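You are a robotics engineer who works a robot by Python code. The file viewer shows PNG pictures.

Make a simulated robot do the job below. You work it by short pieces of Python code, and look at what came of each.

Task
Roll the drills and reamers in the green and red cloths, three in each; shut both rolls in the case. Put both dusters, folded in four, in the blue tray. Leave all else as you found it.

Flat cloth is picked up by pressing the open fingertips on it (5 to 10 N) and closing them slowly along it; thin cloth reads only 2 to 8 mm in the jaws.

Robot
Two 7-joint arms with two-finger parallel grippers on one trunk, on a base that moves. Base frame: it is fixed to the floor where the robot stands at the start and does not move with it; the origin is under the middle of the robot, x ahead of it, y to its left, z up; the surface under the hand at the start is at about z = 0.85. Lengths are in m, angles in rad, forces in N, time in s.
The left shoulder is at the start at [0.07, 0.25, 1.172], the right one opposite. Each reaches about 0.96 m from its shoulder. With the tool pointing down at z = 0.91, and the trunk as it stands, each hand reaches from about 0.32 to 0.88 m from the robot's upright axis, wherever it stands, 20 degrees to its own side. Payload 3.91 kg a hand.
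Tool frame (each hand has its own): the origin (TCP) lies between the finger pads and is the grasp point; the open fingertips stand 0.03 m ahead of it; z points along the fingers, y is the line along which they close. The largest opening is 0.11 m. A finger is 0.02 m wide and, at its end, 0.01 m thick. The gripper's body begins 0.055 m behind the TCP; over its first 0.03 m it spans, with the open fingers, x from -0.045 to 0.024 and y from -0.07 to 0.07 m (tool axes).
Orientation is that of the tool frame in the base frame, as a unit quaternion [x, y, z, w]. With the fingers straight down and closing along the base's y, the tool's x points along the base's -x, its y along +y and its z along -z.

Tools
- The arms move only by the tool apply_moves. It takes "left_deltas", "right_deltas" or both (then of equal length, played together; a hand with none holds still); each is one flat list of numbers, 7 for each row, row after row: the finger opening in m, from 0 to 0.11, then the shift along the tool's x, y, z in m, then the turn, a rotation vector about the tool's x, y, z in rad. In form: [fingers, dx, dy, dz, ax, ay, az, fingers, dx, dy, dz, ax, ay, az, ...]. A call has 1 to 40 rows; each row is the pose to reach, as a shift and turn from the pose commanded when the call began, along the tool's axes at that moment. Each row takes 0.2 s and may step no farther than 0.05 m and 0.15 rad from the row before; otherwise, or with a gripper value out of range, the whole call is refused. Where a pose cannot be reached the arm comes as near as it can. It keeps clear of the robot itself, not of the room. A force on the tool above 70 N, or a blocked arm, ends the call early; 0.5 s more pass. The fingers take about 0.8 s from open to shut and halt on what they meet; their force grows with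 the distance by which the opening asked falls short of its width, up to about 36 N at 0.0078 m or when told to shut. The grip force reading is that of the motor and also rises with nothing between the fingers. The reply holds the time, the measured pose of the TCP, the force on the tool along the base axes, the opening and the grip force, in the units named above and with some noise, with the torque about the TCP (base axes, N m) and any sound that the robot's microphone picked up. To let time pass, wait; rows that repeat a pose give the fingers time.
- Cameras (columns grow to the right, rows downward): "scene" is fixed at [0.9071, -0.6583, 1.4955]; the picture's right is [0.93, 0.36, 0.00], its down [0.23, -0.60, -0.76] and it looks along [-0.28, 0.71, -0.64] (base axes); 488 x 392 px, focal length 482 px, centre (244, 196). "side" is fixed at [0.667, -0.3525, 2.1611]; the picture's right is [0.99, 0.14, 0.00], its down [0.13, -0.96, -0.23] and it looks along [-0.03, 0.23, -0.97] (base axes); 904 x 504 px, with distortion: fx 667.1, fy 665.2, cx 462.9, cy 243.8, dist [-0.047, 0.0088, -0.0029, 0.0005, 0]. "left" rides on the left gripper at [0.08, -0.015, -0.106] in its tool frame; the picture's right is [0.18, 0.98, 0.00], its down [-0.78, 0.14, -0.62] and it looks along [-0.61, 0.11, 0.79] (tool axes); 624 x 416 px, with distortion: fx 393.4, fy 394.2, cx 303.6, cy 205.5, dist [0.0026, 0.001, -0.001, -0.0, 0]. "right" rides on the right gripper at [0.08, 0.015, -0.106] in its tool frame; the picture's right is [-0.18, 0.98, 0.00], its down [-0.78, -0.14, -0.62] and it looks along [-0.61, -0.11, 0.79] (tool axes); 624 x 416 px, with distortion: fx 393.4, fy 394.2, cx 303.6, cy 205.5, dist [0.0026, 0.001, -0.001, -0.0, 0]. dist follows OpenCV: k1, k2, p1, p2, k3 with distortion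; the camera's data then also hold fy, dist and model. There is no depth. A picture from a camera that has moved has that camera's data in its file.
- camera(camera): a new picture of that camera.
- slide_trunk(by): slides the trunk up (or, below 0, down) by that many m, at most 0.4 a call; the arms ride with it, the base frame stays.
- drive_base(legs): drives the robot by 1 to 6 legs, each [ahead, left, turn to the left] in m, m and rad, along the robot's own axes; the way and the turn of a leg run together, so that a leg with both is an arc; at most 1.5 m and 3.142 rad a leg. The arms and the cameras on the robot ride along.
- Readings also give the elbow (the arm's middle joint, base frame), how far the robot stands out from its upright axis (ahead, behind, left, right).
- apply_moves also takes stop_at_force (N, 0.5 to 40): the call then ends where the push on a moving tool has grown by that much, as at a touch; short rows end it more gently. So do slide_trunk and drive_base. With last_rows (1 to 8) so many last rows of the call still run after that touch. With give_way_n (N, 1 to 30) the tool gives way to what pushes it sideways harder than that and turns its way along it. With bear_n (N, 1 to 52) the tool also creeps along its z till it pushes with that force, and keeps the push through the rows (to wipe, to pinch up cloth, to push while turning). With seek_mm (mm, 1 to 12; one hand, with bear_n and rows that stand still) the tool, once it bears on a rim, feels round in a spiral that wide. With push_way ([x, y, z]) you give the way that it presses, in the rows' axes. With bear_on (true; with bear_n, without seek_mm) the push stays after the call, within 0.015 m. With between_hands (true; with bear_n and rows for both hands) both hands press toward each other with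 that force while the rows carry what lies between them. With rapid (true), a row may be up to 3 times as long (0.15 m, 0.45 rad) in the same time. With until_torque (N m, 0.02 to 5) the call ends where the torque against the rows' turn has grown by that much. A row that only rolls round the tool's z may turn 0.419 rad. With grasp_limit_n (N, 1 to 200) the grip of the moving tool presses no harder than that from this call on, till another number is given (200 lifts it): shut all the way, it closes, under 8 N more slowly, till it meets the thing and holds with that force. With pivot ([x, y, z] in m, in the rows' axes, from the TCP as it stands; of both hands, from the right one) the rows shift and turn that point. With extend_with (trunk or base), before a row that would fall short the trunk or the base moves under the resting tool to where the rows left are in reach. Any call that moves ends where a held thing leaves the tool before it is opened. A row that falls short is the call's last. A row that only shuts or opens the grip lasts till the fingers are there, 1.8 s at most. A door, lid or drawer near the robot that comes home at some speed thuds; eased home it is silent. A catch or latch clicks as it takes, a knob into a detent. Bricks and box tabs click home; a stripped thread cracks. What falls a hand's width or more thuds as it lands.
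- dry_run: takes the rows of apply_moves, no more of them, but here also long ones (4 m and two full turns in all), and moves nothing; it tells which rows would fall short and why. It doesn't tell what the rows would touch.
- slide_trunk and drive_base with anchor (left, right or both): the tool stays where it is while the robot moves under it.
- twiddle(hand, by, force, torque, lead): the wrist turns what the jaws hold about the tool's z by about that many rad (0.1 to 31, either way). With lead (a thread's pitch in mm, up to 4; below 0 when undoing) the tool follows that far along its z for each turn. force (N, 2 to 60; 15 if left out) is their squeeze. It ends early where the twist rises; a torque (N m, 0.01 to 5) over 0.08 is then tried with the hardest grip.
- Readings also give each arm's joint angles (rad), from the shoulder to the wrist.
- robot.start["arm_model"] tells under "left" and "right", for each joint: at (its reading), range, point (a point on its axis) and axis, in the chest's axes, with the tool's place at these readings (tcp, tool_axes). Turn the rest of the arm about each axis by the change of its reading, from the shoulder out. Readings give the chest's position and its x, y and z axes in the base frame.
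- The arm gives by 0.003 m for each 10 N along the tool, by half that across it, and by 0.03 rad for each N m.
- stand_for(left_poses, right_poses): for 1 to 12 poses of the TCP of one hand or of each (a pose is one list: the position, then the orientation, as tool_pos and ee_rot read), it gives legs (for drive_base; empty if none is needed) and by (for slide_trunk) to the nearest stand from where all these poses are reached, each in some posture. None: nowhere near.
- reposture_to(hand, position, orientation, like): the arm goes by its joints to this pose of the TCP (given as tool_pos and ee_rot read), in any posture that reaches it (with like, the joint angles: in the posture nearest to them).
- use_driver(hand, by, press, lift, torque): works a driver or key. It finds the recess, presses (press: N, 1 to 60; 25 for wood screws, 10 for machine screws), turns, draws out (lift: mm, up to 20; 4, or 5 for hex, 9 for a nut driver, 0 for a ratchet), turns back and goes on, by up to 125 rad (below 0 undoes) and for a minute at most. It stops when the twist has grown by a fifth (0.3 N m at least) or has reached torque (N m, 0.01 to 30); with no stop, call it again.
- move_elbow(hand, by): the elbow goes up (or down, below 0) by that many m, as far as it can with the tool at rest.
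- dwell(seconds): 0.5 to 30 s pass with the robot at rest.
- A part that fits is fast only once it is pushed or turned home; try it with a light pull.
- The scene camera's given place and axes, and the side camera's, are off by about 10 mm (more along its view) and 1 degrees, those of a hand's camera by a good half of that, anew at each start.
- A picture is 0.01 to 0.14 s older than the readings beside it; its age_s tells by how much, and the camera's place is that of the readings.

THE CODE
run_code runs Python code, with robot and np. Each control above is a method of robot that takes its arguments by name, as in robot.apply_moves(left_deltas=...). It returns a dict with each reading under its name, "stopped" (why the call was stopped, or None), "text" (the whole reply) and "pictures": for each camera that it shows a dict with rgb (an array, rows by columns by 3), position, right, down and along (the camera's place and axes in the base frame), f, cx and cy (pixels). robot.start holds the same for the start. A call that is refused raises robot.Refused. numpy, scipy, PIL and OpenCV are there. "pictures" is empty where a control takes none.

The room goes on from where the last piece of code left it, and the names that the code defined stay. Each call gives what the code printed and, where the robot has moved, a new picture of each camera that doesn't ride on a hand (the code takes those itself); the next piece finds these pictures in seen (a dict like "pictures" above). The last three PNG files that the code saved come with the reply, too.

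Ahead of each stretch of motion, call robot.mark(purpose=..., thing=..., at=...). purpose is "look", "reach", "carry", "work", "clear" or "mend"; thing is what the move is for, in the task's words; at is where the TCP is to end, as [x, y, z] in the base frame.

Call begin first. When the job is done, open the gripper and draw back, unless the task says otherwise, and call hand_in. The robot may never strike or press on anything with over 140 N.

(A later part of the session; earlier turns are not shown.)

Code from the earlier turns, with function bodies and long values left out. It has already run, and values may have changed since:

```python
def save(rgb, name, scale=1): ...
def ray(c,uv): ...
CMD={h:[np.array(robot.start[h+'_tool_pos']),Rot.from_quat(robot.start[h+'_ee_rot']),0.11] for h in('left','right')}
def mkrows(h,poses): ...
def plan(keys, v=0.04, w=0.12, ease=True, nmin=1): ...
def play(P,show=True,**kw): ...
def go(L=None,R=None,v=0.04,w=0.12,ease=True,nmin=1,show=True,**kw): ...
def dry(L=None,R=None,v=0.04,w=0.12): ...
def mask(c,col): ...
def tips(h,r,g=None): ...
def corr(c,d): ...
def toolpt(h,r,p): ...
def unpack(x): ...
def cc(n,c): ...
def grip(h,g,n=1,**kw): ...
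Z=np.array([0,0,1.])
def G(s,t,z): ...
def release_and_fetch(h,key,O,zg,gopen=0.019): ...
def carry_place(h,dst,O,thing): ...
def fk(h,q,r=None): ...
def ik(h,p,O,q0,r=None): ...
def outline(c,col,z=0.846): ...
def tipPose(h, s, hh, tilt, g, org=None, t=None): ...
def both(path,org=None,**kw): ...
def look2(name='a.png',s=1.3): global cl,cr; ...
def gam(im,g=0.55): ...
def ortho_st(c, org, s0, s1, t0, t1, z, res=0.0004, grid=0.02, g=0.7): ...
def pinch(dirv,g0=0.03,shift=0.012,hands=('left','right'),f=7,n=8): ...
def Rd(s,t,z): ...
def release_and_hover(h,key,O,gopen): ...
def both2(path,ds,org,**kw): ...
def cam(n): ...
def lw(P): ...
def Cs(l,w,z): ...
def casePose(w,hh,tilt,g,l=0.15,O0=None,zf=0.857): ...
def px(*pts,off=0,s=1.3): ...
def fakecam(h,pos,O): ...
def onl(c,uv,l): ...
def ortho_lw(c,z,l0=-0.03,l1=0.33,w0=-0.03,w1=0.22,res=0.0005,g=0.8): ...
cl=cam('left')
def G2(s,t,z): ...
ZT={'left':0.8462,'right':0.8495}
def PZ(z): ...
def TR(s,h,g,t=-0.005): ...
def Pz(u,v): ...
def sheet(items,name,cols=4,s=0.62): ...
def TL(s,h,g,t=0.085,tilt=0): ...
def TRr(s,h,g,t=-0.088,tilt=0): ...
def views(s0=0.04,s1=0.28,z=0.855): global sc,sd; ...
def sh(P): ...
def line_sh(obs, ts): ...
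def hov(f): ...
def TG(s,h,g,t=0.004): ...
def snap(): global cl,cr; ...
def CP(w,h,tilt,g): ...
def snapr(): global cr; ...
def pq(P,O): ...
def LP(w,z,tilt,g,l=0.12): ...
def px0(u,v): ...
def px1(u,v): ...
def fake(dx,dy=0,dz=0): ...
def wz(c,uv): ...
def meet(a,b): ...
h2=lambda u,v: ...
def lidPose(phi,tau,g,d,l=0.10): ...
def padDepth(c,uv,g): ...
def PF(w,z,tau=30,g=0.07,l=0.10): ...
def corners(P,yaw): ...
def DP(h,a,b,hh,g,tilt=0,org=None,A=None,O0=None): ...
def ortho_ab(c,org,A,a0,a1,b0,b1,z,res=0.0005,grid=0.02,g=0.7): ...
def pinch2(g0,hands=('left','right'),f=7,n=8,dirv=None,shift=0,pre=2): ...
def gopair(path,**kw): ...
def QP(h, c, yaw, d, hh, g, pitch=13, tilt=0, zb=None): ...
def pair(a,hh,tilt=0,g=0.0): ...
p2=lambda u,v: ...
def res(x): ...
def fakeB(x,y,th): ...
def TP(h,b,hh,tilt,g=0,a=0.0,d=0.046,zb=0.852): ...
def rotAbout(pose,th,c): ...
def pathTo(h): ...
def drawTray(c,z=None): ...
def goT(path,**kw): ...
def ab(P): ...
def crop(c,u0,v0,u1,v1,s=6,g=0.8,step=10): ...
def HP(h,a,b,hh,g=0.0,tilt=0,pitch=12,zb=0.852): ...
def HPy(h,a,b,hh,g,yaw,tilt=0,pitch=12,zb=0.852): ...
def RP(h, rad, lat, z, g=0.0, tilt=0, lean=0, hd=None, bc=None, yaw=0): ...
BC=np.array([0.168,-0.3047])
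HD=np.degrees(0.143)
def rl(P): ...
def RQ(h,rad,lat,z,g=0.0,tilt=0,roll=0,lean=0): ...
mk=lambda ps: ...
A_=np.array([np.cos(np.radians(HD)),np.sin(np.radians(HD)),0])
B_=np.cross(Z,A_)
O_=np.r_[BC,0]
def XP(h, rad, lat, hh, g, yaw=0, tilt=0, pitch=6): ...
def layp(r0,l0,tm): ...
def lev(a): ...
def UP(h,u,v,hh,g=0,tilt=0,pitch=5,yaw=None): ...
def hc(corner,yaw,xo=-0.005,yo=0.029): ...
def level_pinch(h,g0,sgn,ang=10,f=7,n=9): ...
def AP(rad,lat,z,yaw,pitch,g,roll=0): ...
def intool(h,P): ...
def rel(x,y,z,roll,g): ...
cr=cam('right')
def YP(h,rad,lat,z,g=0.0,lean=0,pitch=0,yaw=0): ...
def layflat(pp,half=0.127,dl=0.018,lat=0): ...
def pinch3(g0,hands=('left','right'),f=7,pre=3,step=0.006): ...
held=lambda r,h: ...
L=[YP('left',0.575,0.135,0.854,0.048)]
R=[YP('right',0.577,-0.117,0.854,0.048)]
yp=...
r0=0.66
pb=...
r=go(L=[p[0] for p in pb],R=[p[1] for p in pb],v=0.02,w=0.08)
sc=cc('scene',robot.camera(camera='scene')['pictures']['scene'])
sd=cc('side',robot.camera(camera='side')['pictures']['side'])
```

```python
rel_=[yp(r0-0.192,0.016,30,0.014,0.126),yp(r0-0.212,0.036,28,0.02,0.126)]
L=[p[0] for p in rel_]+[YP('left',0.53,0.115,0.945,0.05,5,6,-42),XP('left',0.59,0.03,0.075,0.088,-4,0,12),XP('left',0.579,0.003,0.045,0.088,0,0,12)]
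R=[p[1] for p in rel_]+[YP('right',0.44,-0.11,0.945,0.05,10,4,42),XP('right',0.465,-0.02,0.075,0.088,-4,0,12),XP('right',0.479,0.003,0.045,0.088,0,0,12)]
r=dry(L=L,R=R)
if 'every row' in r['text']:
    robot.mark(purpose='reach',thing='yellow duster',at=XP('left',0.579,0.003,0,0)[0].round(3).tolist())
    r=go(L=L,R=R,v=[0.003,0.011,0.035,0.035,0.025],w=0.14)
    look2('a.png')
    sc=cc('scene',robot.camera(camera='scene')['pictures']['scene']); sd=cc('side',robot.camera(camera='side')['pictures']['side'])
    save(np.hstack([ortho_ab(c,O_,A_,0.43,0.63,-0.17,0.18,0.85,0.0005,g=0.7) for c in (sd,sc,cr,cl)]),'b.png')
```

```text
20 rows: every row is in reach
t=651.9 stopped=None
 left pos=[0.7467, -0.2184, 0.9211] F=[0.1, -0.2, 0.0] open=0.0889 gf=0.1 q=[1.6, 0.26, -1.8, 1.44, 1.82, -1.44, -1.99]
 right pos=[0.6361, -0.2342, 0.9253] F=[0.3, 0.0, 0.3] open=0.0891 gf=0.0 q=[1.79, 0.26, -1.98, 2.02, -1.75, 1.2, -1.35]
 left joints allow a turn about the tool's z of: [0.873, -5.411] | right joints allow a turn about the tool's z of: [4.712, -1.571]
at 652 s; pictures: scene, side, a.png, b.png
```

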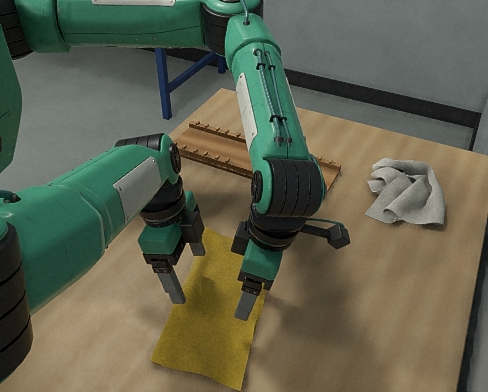

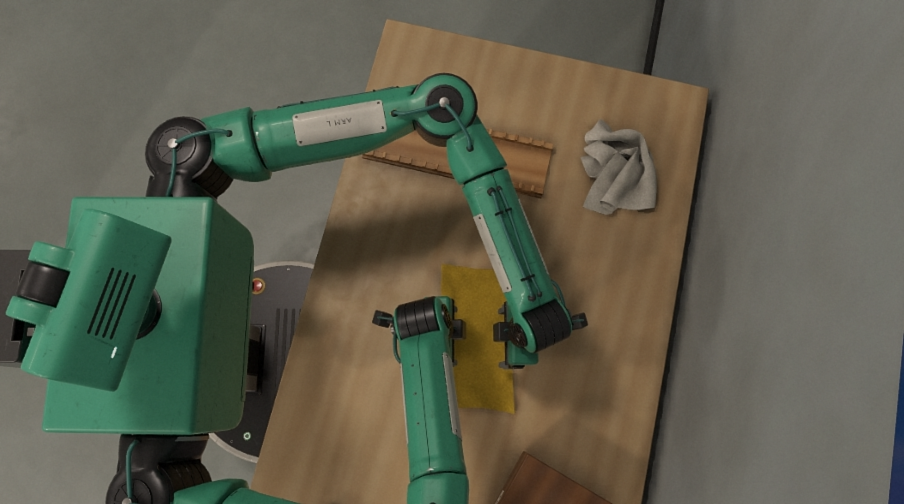

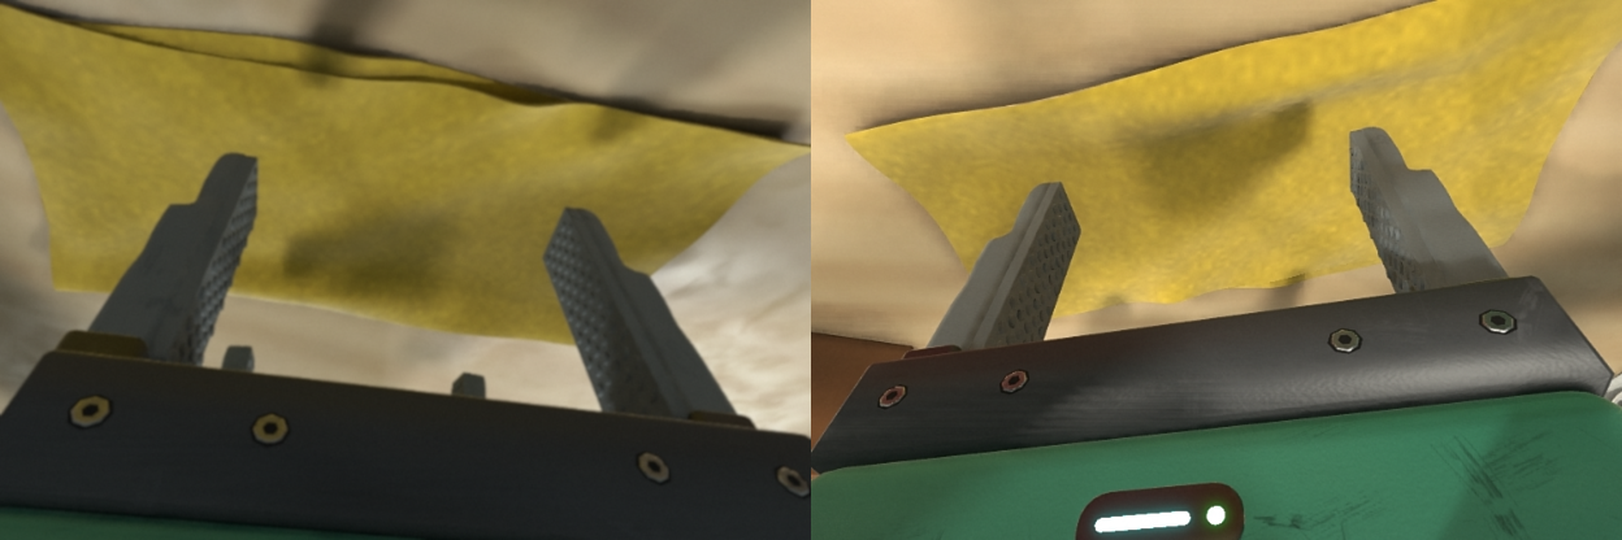

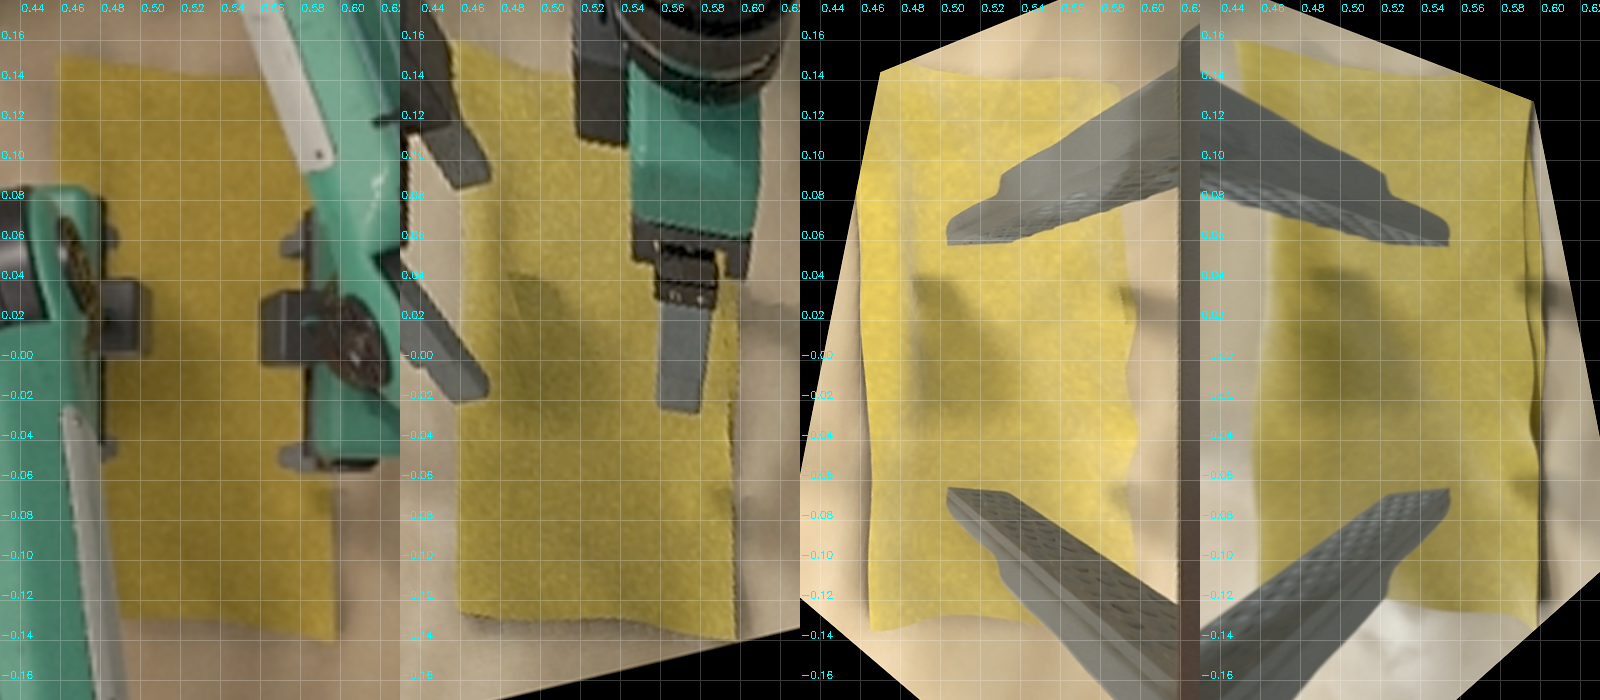

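```python
import inspect
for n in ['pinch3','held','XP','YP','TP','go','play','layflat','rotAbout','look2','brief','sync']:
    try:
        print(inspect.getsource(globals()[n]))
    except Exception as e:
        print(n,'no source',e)
print(CMD)
look2('s0')
```

```text
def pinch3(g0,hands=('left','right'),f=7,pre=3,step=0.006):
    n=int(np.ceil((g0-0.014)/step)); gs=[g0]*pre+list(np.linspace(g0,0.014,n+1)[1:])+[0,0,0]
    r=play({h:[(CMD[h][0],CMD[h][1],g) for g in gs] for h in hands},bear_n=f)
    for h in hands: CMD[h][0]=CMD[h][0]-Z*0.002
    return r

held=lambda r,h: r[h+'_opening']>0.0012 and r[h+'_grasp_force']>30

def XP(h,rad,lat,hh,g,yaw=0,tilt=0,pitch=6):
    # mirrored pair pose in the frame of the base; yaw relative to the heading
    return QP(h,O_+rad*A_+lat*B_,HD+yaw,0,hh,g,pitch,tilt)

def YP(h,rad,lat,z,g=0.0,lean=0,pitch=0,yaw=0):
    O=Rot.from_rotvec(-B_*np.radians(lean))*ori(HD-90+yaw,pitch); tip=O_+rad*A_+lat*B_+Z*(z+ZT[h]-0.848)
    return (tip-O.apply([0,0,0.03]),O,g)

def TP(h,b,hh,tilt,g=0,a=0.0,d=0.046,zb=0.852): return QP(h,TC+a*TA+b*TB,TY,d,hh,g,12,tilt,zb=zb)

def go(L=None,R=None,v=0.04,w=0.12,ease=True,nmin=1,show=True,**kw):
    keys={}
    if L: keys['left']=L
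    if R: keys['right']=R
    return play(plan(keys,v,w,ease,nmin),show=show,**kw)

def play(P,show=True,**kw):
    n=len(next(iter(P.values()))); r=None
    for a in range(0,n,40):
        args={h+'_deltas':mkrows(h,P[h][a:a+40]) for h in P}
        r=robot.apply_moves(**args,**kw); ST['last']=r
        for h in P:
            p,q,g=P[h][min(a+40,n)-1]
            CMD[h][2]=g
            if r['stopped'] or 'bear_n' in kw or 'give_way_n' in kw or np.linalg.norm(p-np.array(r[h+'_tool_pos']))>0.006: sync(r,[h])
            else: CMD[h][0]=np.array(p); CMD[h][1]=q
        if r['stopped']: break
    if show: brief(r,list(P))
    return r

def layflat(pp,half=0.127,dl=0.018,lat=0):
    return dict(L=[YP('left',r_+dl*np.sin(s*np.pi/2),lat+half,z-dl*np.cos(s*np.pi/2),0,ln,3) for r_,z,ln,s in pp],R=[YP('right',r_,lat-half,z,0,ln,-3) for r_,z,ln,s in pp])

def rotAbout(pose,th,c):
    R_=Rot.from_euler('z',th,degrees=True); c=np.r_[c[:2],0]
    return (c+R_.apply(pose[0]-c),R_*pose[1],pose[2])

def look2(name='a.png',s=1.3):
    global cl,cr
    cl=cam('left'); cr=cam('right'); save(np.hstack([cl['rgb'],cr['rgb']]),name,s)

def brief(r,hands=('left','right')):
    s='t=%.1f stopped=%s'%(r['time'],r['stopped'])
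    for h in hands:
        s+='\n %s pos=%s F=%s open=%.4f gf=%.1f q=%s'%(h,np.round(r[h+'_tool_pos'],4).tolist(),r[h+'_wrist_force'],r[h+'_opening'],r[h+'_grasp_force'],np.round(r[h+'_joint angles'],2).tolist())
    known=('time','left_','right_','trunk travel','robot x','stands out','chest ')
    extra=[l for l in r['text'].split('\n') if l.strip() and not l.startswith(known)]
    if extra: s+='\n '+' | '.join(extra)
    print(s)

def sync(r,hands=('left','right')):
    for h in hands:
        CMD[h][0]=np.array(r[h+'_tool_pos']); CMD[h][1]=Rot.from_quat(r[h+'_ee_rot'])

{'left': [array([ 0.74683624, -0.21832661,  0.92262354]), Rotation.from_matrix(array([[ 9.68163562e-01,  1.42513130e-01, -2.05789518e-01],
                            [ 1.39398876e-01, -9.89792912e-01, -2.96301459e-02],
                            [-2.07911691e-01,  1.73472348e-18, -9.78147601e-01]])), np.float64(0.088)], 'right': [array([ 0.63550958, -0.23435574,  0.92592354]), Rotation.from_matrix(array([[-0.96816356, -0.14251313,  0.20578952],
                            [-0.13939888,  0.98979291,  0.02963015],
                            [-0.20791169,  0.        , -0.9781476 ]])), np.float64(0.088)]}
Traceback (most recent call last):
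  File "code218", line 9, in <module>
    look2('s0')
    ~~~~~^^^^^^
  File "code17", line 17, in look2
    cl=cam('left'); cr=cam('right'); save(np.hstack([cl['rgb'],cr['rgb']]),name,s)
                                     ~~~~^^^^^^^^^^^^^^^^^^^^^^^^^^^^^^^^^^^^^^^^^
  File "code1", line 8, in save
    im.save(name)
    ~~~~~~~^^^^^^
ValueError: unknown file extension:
at 652 s; pictures: none, as the robot has not moved
```

```python
look2('s0.png')
cs=cam('side'); cn=cam('scene')
save(cs['rgb'],'side.png',1.3); save(cn['rgb'],'scene.png',1.6)
print(ZT,O_,A_,B_,HD,BC)
```

```text
{'left': 0.8462, 'right': 0.8495} [ 0.168  -0.3047  0.    ] [0.98979291 0.14251313 0.        ] [-0.14251313  0.98979291  0.        ] 8.193296470370772 [ 0.168  -0.3047]
at 652 s; pictures: s0.png, side.png, scene.png
```

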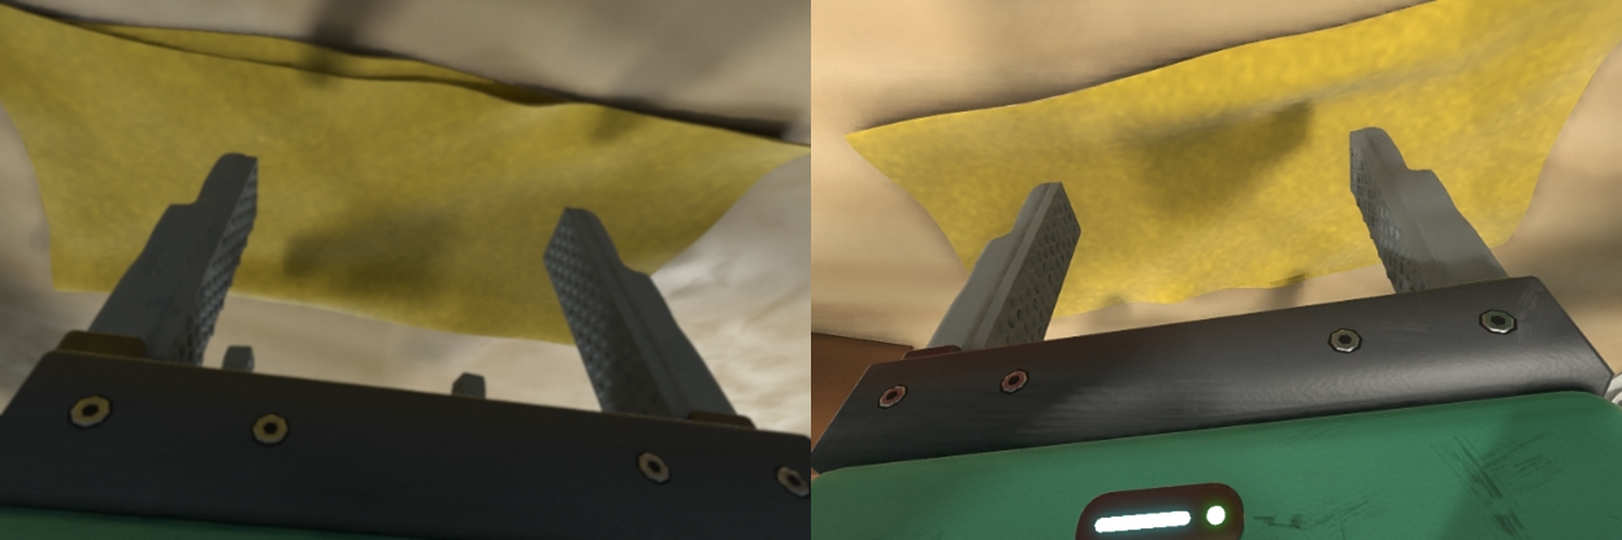

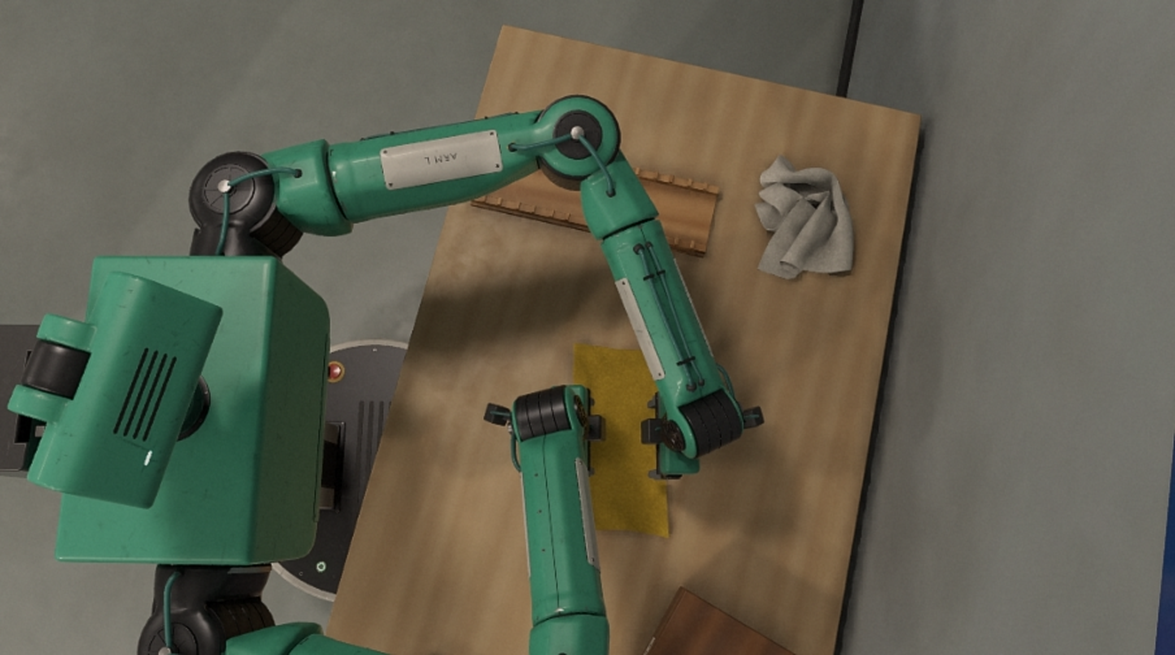

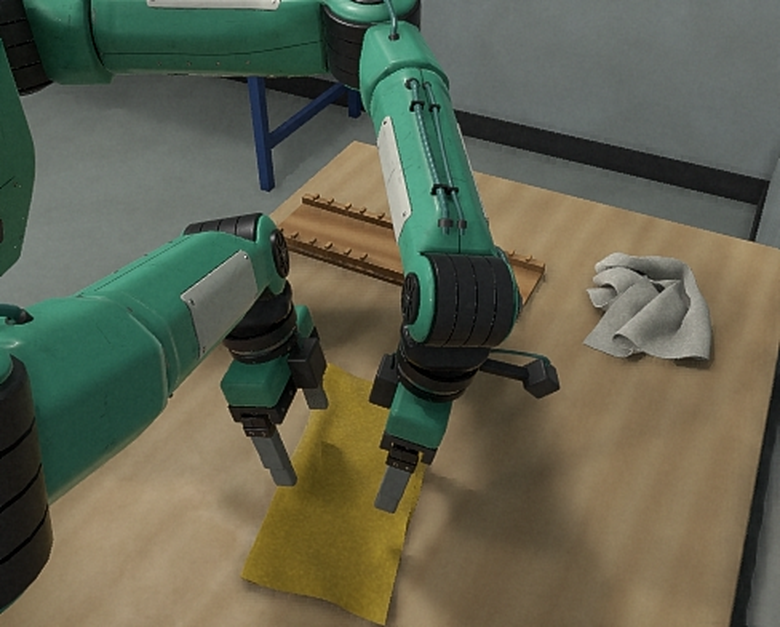

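```python
Lp=XP('left',0.579,-0.001,0.008,0.088,0,0,12); Rp=XP('right',0.479,0.008,0.008,0.088,0,0,12)
print(Lp[0],Rp[0],CMD['left'][0],CMD['right'][0])
robot.mark(purpose='reach',thing='yellow duster',at=Rp[0].tolist())
r=go(L=[Lp],R=[Rp],v=0.02)
r=pinch3(0.088)
print(held(r,'left'),held(r,'right'))
look2('s1.png')
```

```text
[ 0.74740629 -0.22228579  0.88562354] [ 0.63479701 -0.22940677  0.88892354] [ 0.74683624 -0.21832661  0.92262354] [ 0.63550958 -0.23435574  0.92592354]
t=653.2 stopped=None
 left pos=[0.7473, -0.222, 0.8838] F=[0.1, -0.2, 0.3] open=0.0889 gf=0.0 q=[1.55, 0.23, -1.83, 1.41, 1.79, -1.39, -2.0]
 right pos=[0.6357, -0.2303, 0.8887] F=[0.4, -0.4, 0.3] open=0.0862 gf=0.1 q=[1.73, 0.23, -2.03, 1.99, -1.82, 1.17, -1.32]
 left joints allow a turn about the tool's z of: [0.873, -5.236] | right joints allow a turn about the tool's z of: [4.712, -1.745]
t=664.6 stopped=None
 left pos=[0.7448, -0.2228, 0.8783] F=[-1.8, -1.1, 8.3] open=0.0055 gf=7.8 q=[1.53, 0.23, -1.82, 1.41, 1.77, -1.38, -2.0]
 right pos=[0.6368, -0.2293, 0.8809] F=[1.4, 1.0, 7.1] open=0.0044 gf=5.4 q=[1.71, 0.23, -2.03, 1.98, -1.84, 1.16, -1.33]
 left joints allow a turn about the tool's z of: [0.873, -5.236] | right joints allow a turn about the tool's z of: [4.887, -1.745]
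False False
at 665 s; pictures: scene, side, s1.png
```

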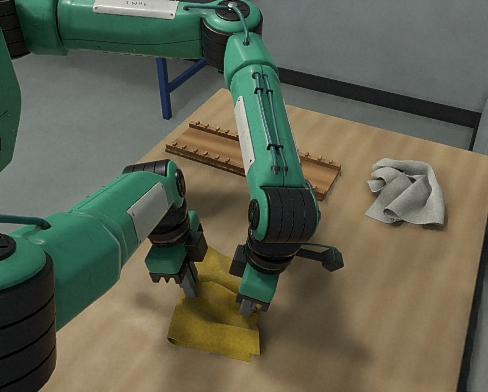

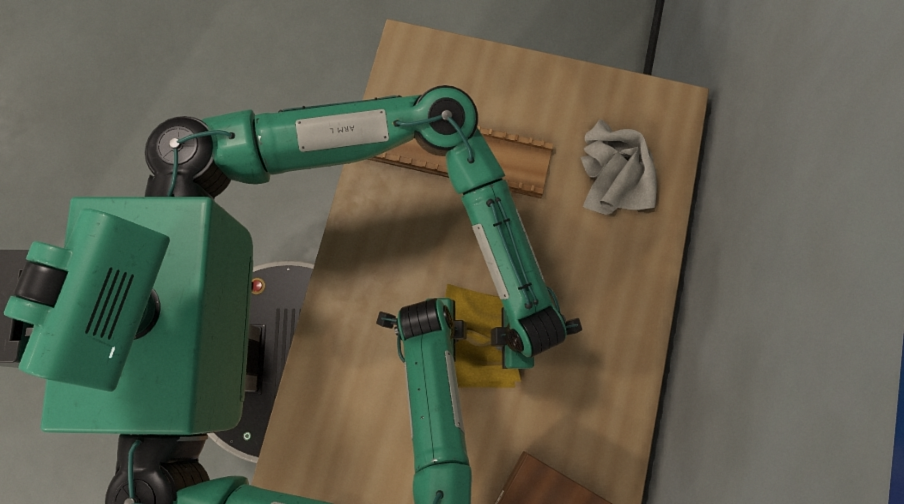

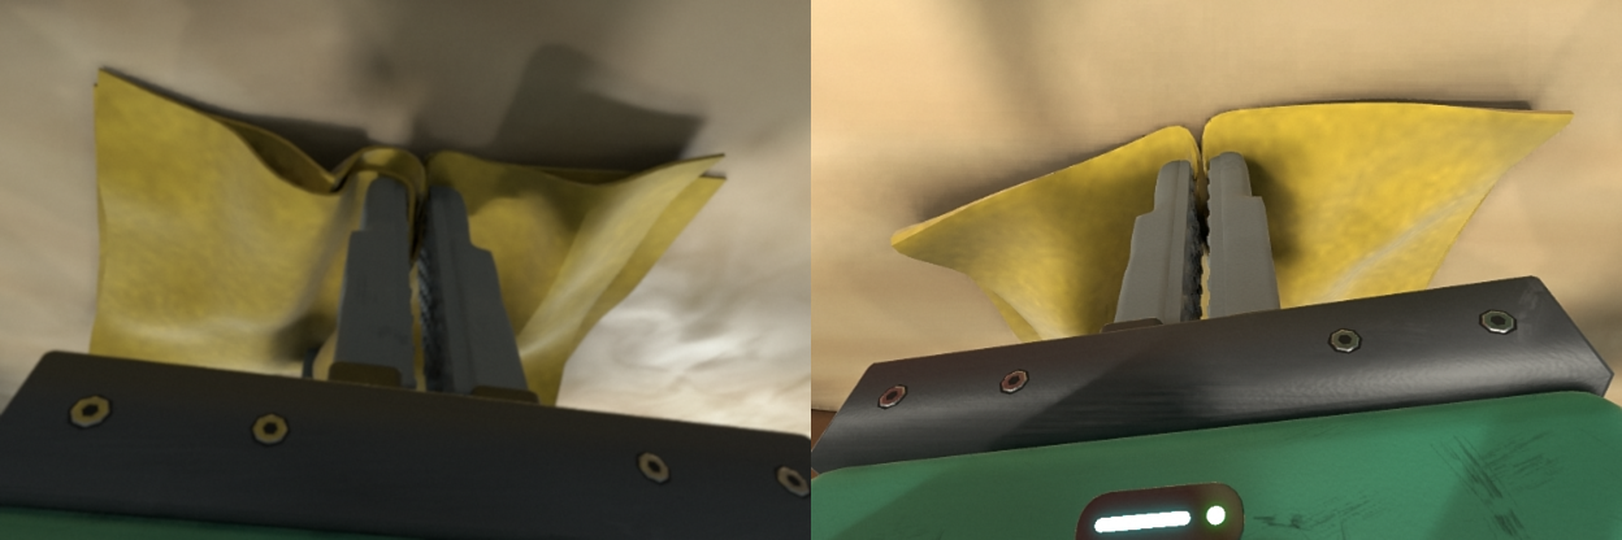

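```python
print(r['text'])
r2=robot.camera(camera='left')
print(r2['text'])
cs=cam('side'); cn=cam('scene')
save(np.hstack([crop(cs,420,270,550,400,6),crop(cn,150,240,280,370,6)]),'a.png',1)
```

```text
time: 664.6
left_tool_pos: [0.7448, -0.2228, 0.8783]
left_ee_rot: [0.992, 0.073, -0.104, 0.009]
left_wrist_force: [-1.8, -1.1, 8.3]
left_mean force: [-0.91, -0.49, 7.03]
left_wrist_torque: [-0.05, 0.08, -0.03]
left_opening: 0.0055
left_grasp_force: 7.8
left_joint angles: [1.534, 0.234, -1.824, 1.412, 1.773, -1.384, -1.997]
left_elbow: [0.583, 0.082, 1.1631]
right_tool_pos: [0.6368, -0.2293, 0.8809]
right_ee_rot: [-0.072, 0.992, 0.011, 0.102]
right_wrist_force: [1.4, 1.0, 7.1]
right_mean force: [0.91, 0.37, 6.69]
right_wrist_torque: [0.05, 0.05, -0.01]
right_opening: 0.0044
right_grasp_force: 5.4
right_joint angles: [1.714, 0.234, -2.033, 1.976, -1.836, 1.155, -1.333]
right_elbow: [0.6699, -0.562, 1.2301]
left joints allow a turn about the tool's z of: [0.873, -5.236]
right joints allow a turn about the tool's z of: [4.887, -1.745]
trunk travel left (down, up): [-0.617, 0.323]
robot x, y, heading: [0.168, -0.3047, 0.141]
stands out: [0.71, 0.29, 0.4, 0.4]
chest position: [0.1731, -0.3027, 1.1819]
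chest axes: [[0.9905, 0.1377, -0.0031], [-0.1377, 0.9905, 0.0], [0.0031, 0.0005, 1.0]]
taken
at 665 s; pictures: a.png
```

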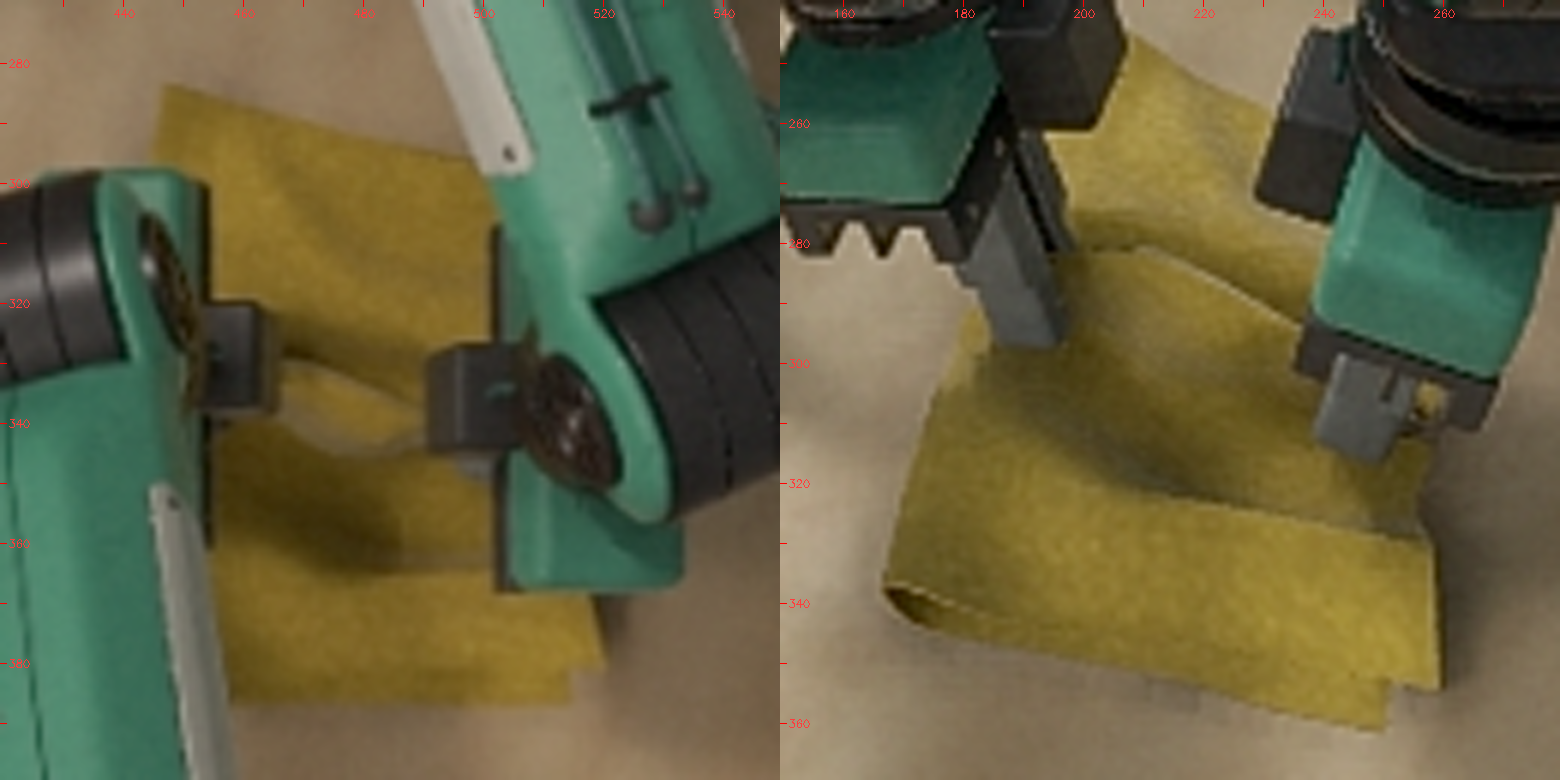

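```python
robot.mark(purpose='reach',thing='yellow duster',at=CMD['right'][0].tolist())
r=grip(['left','right'],0.0,n=1)
print(held(r,'left'),held(r,'right'))
look2('s1.png')
```

```text
t=664.9 stopped=None
 left pos=[0.7448, -0.2228, 0.8783] F=[-1.9, -1.3, 8.6] open=0.0055 gf=7.2 q=[1.53, 0.23, -1.82, 1.41, 1.77, -1.38, -2.0]
 right pos=[0.6368, -0.2293, 0.8809] F=[1.6, 1.2, 7.0] open=0.0044 gf=5.4 q=[1.71, 0.23, -2.03, 1.98, -1.84, 1.16, -1.33]
 left joints allow a turn about the tool's z of: [0.873, -5.236] | right joints allow a turn about the tool's z of: [4.887, -1.745]
False False
at 665 s; pictures: scene, side, s1.png
```

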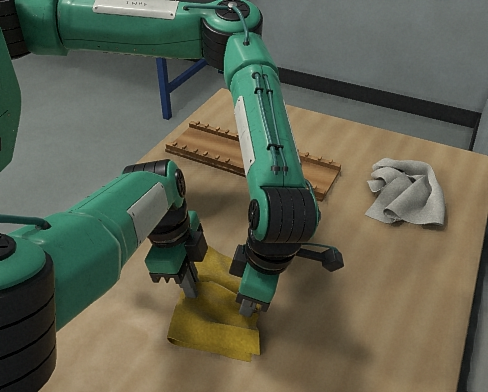

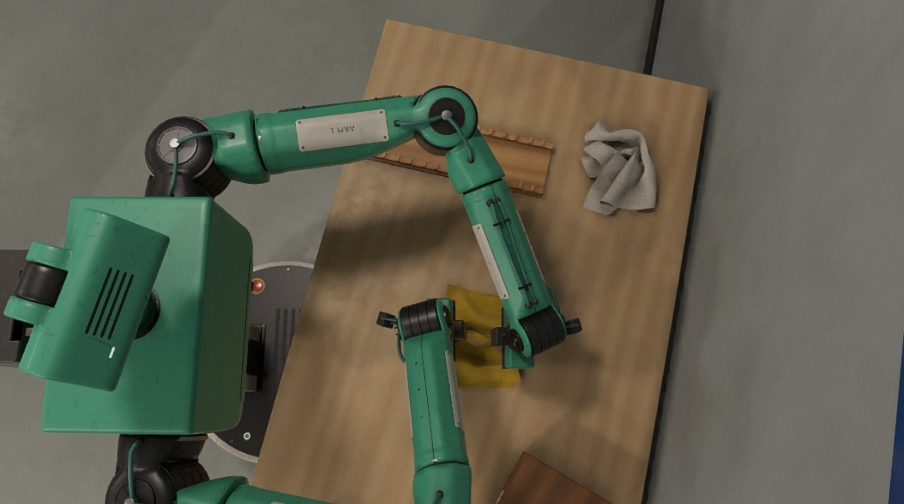

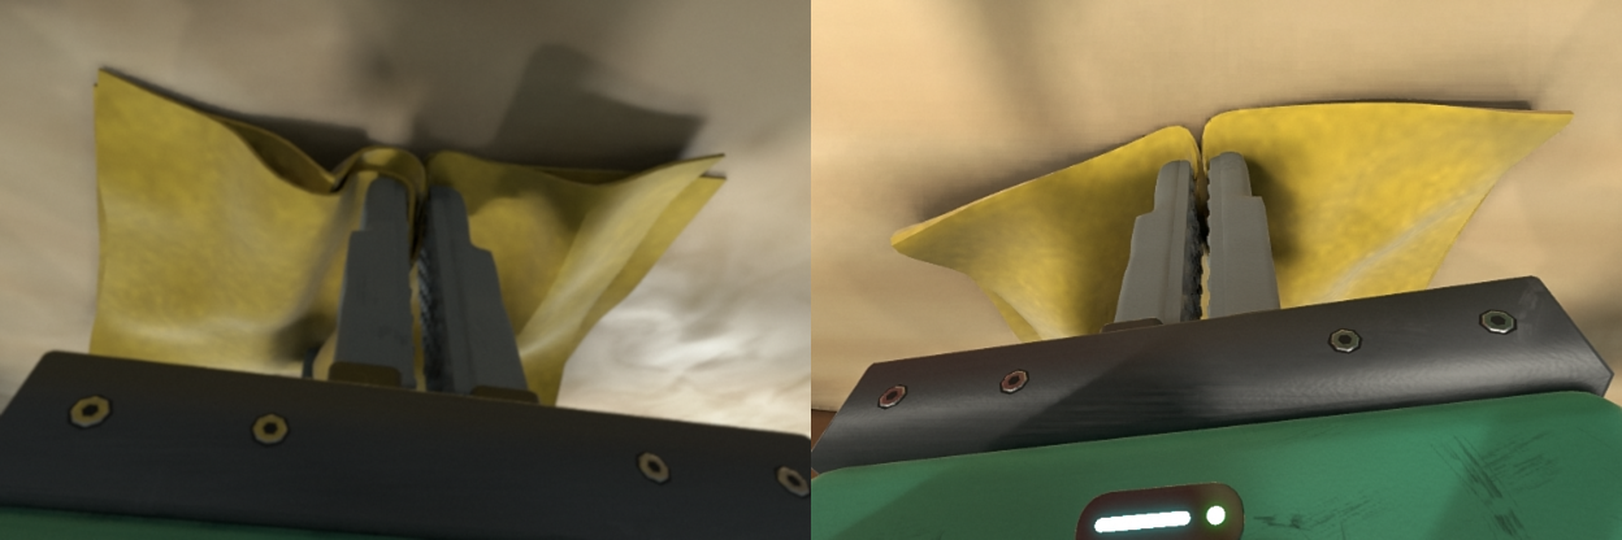

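```python
print(mkrows('left',[(CMD['left'][0],CMD['left'][1],0.0)]))
r=grip(['left','right'],0.0,n=2,grasp_limit_n=200)
print(held(r,'left'),held(r,'right'))
```

```text
[0.0, 0.0, 0.0, 0.0, 0.0, 0.0, 0.0]
t=665.4 stopped=None
 left pos=[0.7449, -0.2228, 0.8783] F=[-1.9, -1.2, 8.6] open=0.0055 gf=7.0 q=[1.53, 0.23, -1.82, 1.41, 1.77, -1.38, -2.0]
 right pos=[0.6368, -0.2293, 0.8809] F=[1.4, 1.1, 6.8] open=0.0044 gf=4.9 q=[1.71, 0.23, -2.03, 1.98, -1.84, 1.16, -1.33]
 left joints allow a turn about the tool's z of: [0.873, -5.236] | right joints allow a turn about the tool's z of: [4.887, -1.745]
False False
at 665 s; pictures: scene, side
```

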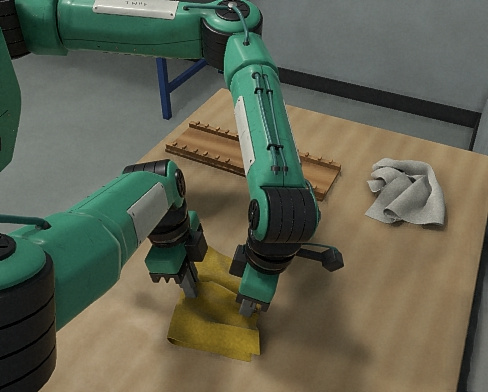

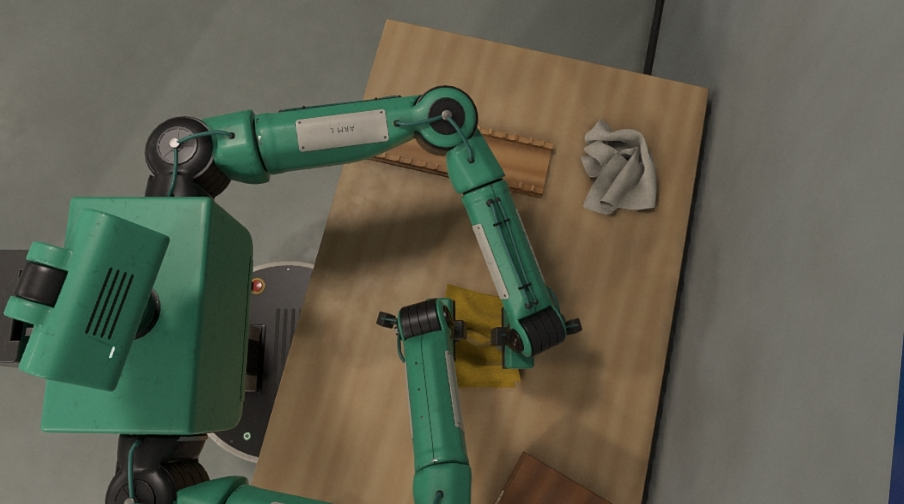

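```python
robot.mark(purpose='mend',thing='yellow duster',at=CMD['right'][0].tolist())
r=play({h:[(CMD[h][0],CMD[h][1],g) for g in (0.010,0,0)] for h in ('left','right')})
print(held(r,'left'),held(r,'right'))
look2('s1.png')
```

```text
t=676.7 stopped=None
 left pos=[0.7448, -0.2229, 0.8789] F=[-1.5, -0.1, 2.4] open=0.0040 gf=35.8 q=[1.53, 0.23, -1.82, 1.41, 1.78, -1.4, -2.0]
 right pos=[0.6377, -0.2289, 0.8815] F=[1.9, -0.1, 2.0] open=0.0037 gf=11.1 q=[1.72, 0.23, -2.03, 1.98, -1.83, 1.16, -1.34]
 left joints allow a turn about the tool's z of: [0.873, -5.236] | right joints allow a turn about the tool's z of: [4.887, -1.745]
True False
at 677 s; pictures: scene, side, s1.png
```

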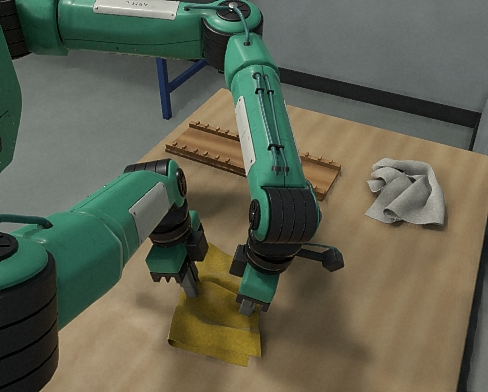

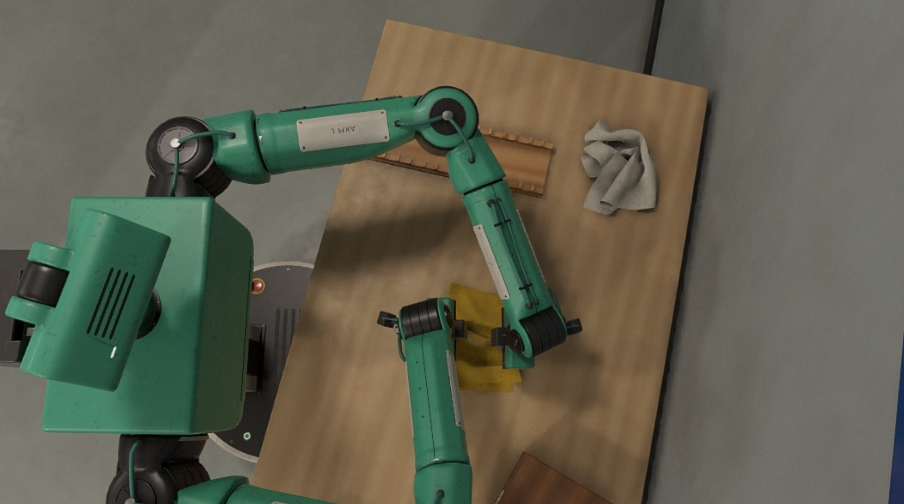

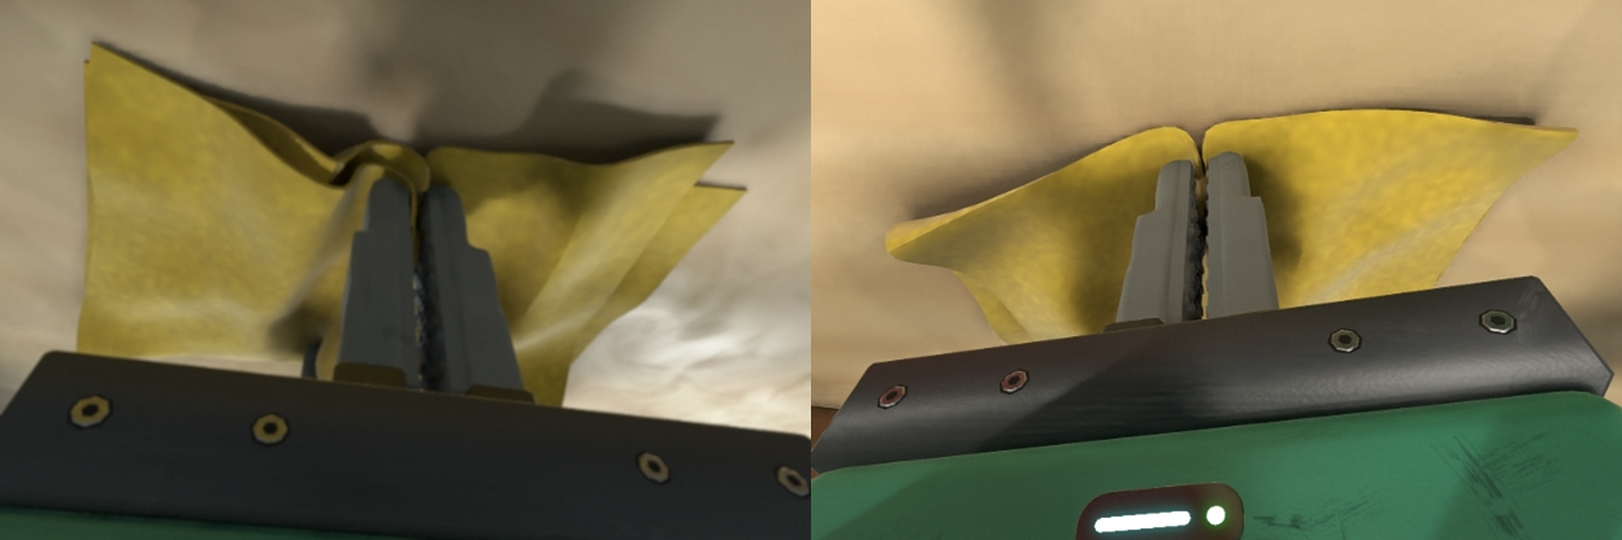

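```python
def xp2(hh,tilt=0,dl=0.0): return XP('left',0.577,0.001+dl,hh,0,0,tilt,12),XP('right',0.481,0.006+dl,hh,0,0,tilt,12)
a1=xp2(0.05); a2=xp2(0.125)
robot.mark(purpose='work',thing='yellow duster',at=a2[1][0].tolist())
r=go(L=[a1[0],a2[0]],R=[a1[1],a2[1]],v=0.012)
look2('s1.png')
cs=cam('side'); cn=cam('scene')
save(np.hstack([crop(cs,420,270,550,400,6),crop(cn,140,190,290,320,6)]),'a.png',1)
```

```text
t=679.8 stopped=None
 left pos=[0.7452, -0.2206, 1.0018] F=[-0.5, -0.2, -0.2] open=0.0040 gf=36.1 q=[1.7, 0.26, -1.73, 1.46, 1.9, -1.54, -1.97]
 right pos=[0.6379, -0.2303, 1.0054] F=[1.1, 0.1, -0.5] open=0.0037 gf=11.5 q=[1.9, 0.29, -1.87, 2.02, -1.58, 1.29, -1.43]
 left joints allow a turn about the tool's z of: [1.047, -5.411] | right joints allow a turn about the tool's z of: [4.363, -1.571]
at 681 s; pictures: scene, side, s1.png, a.png
```

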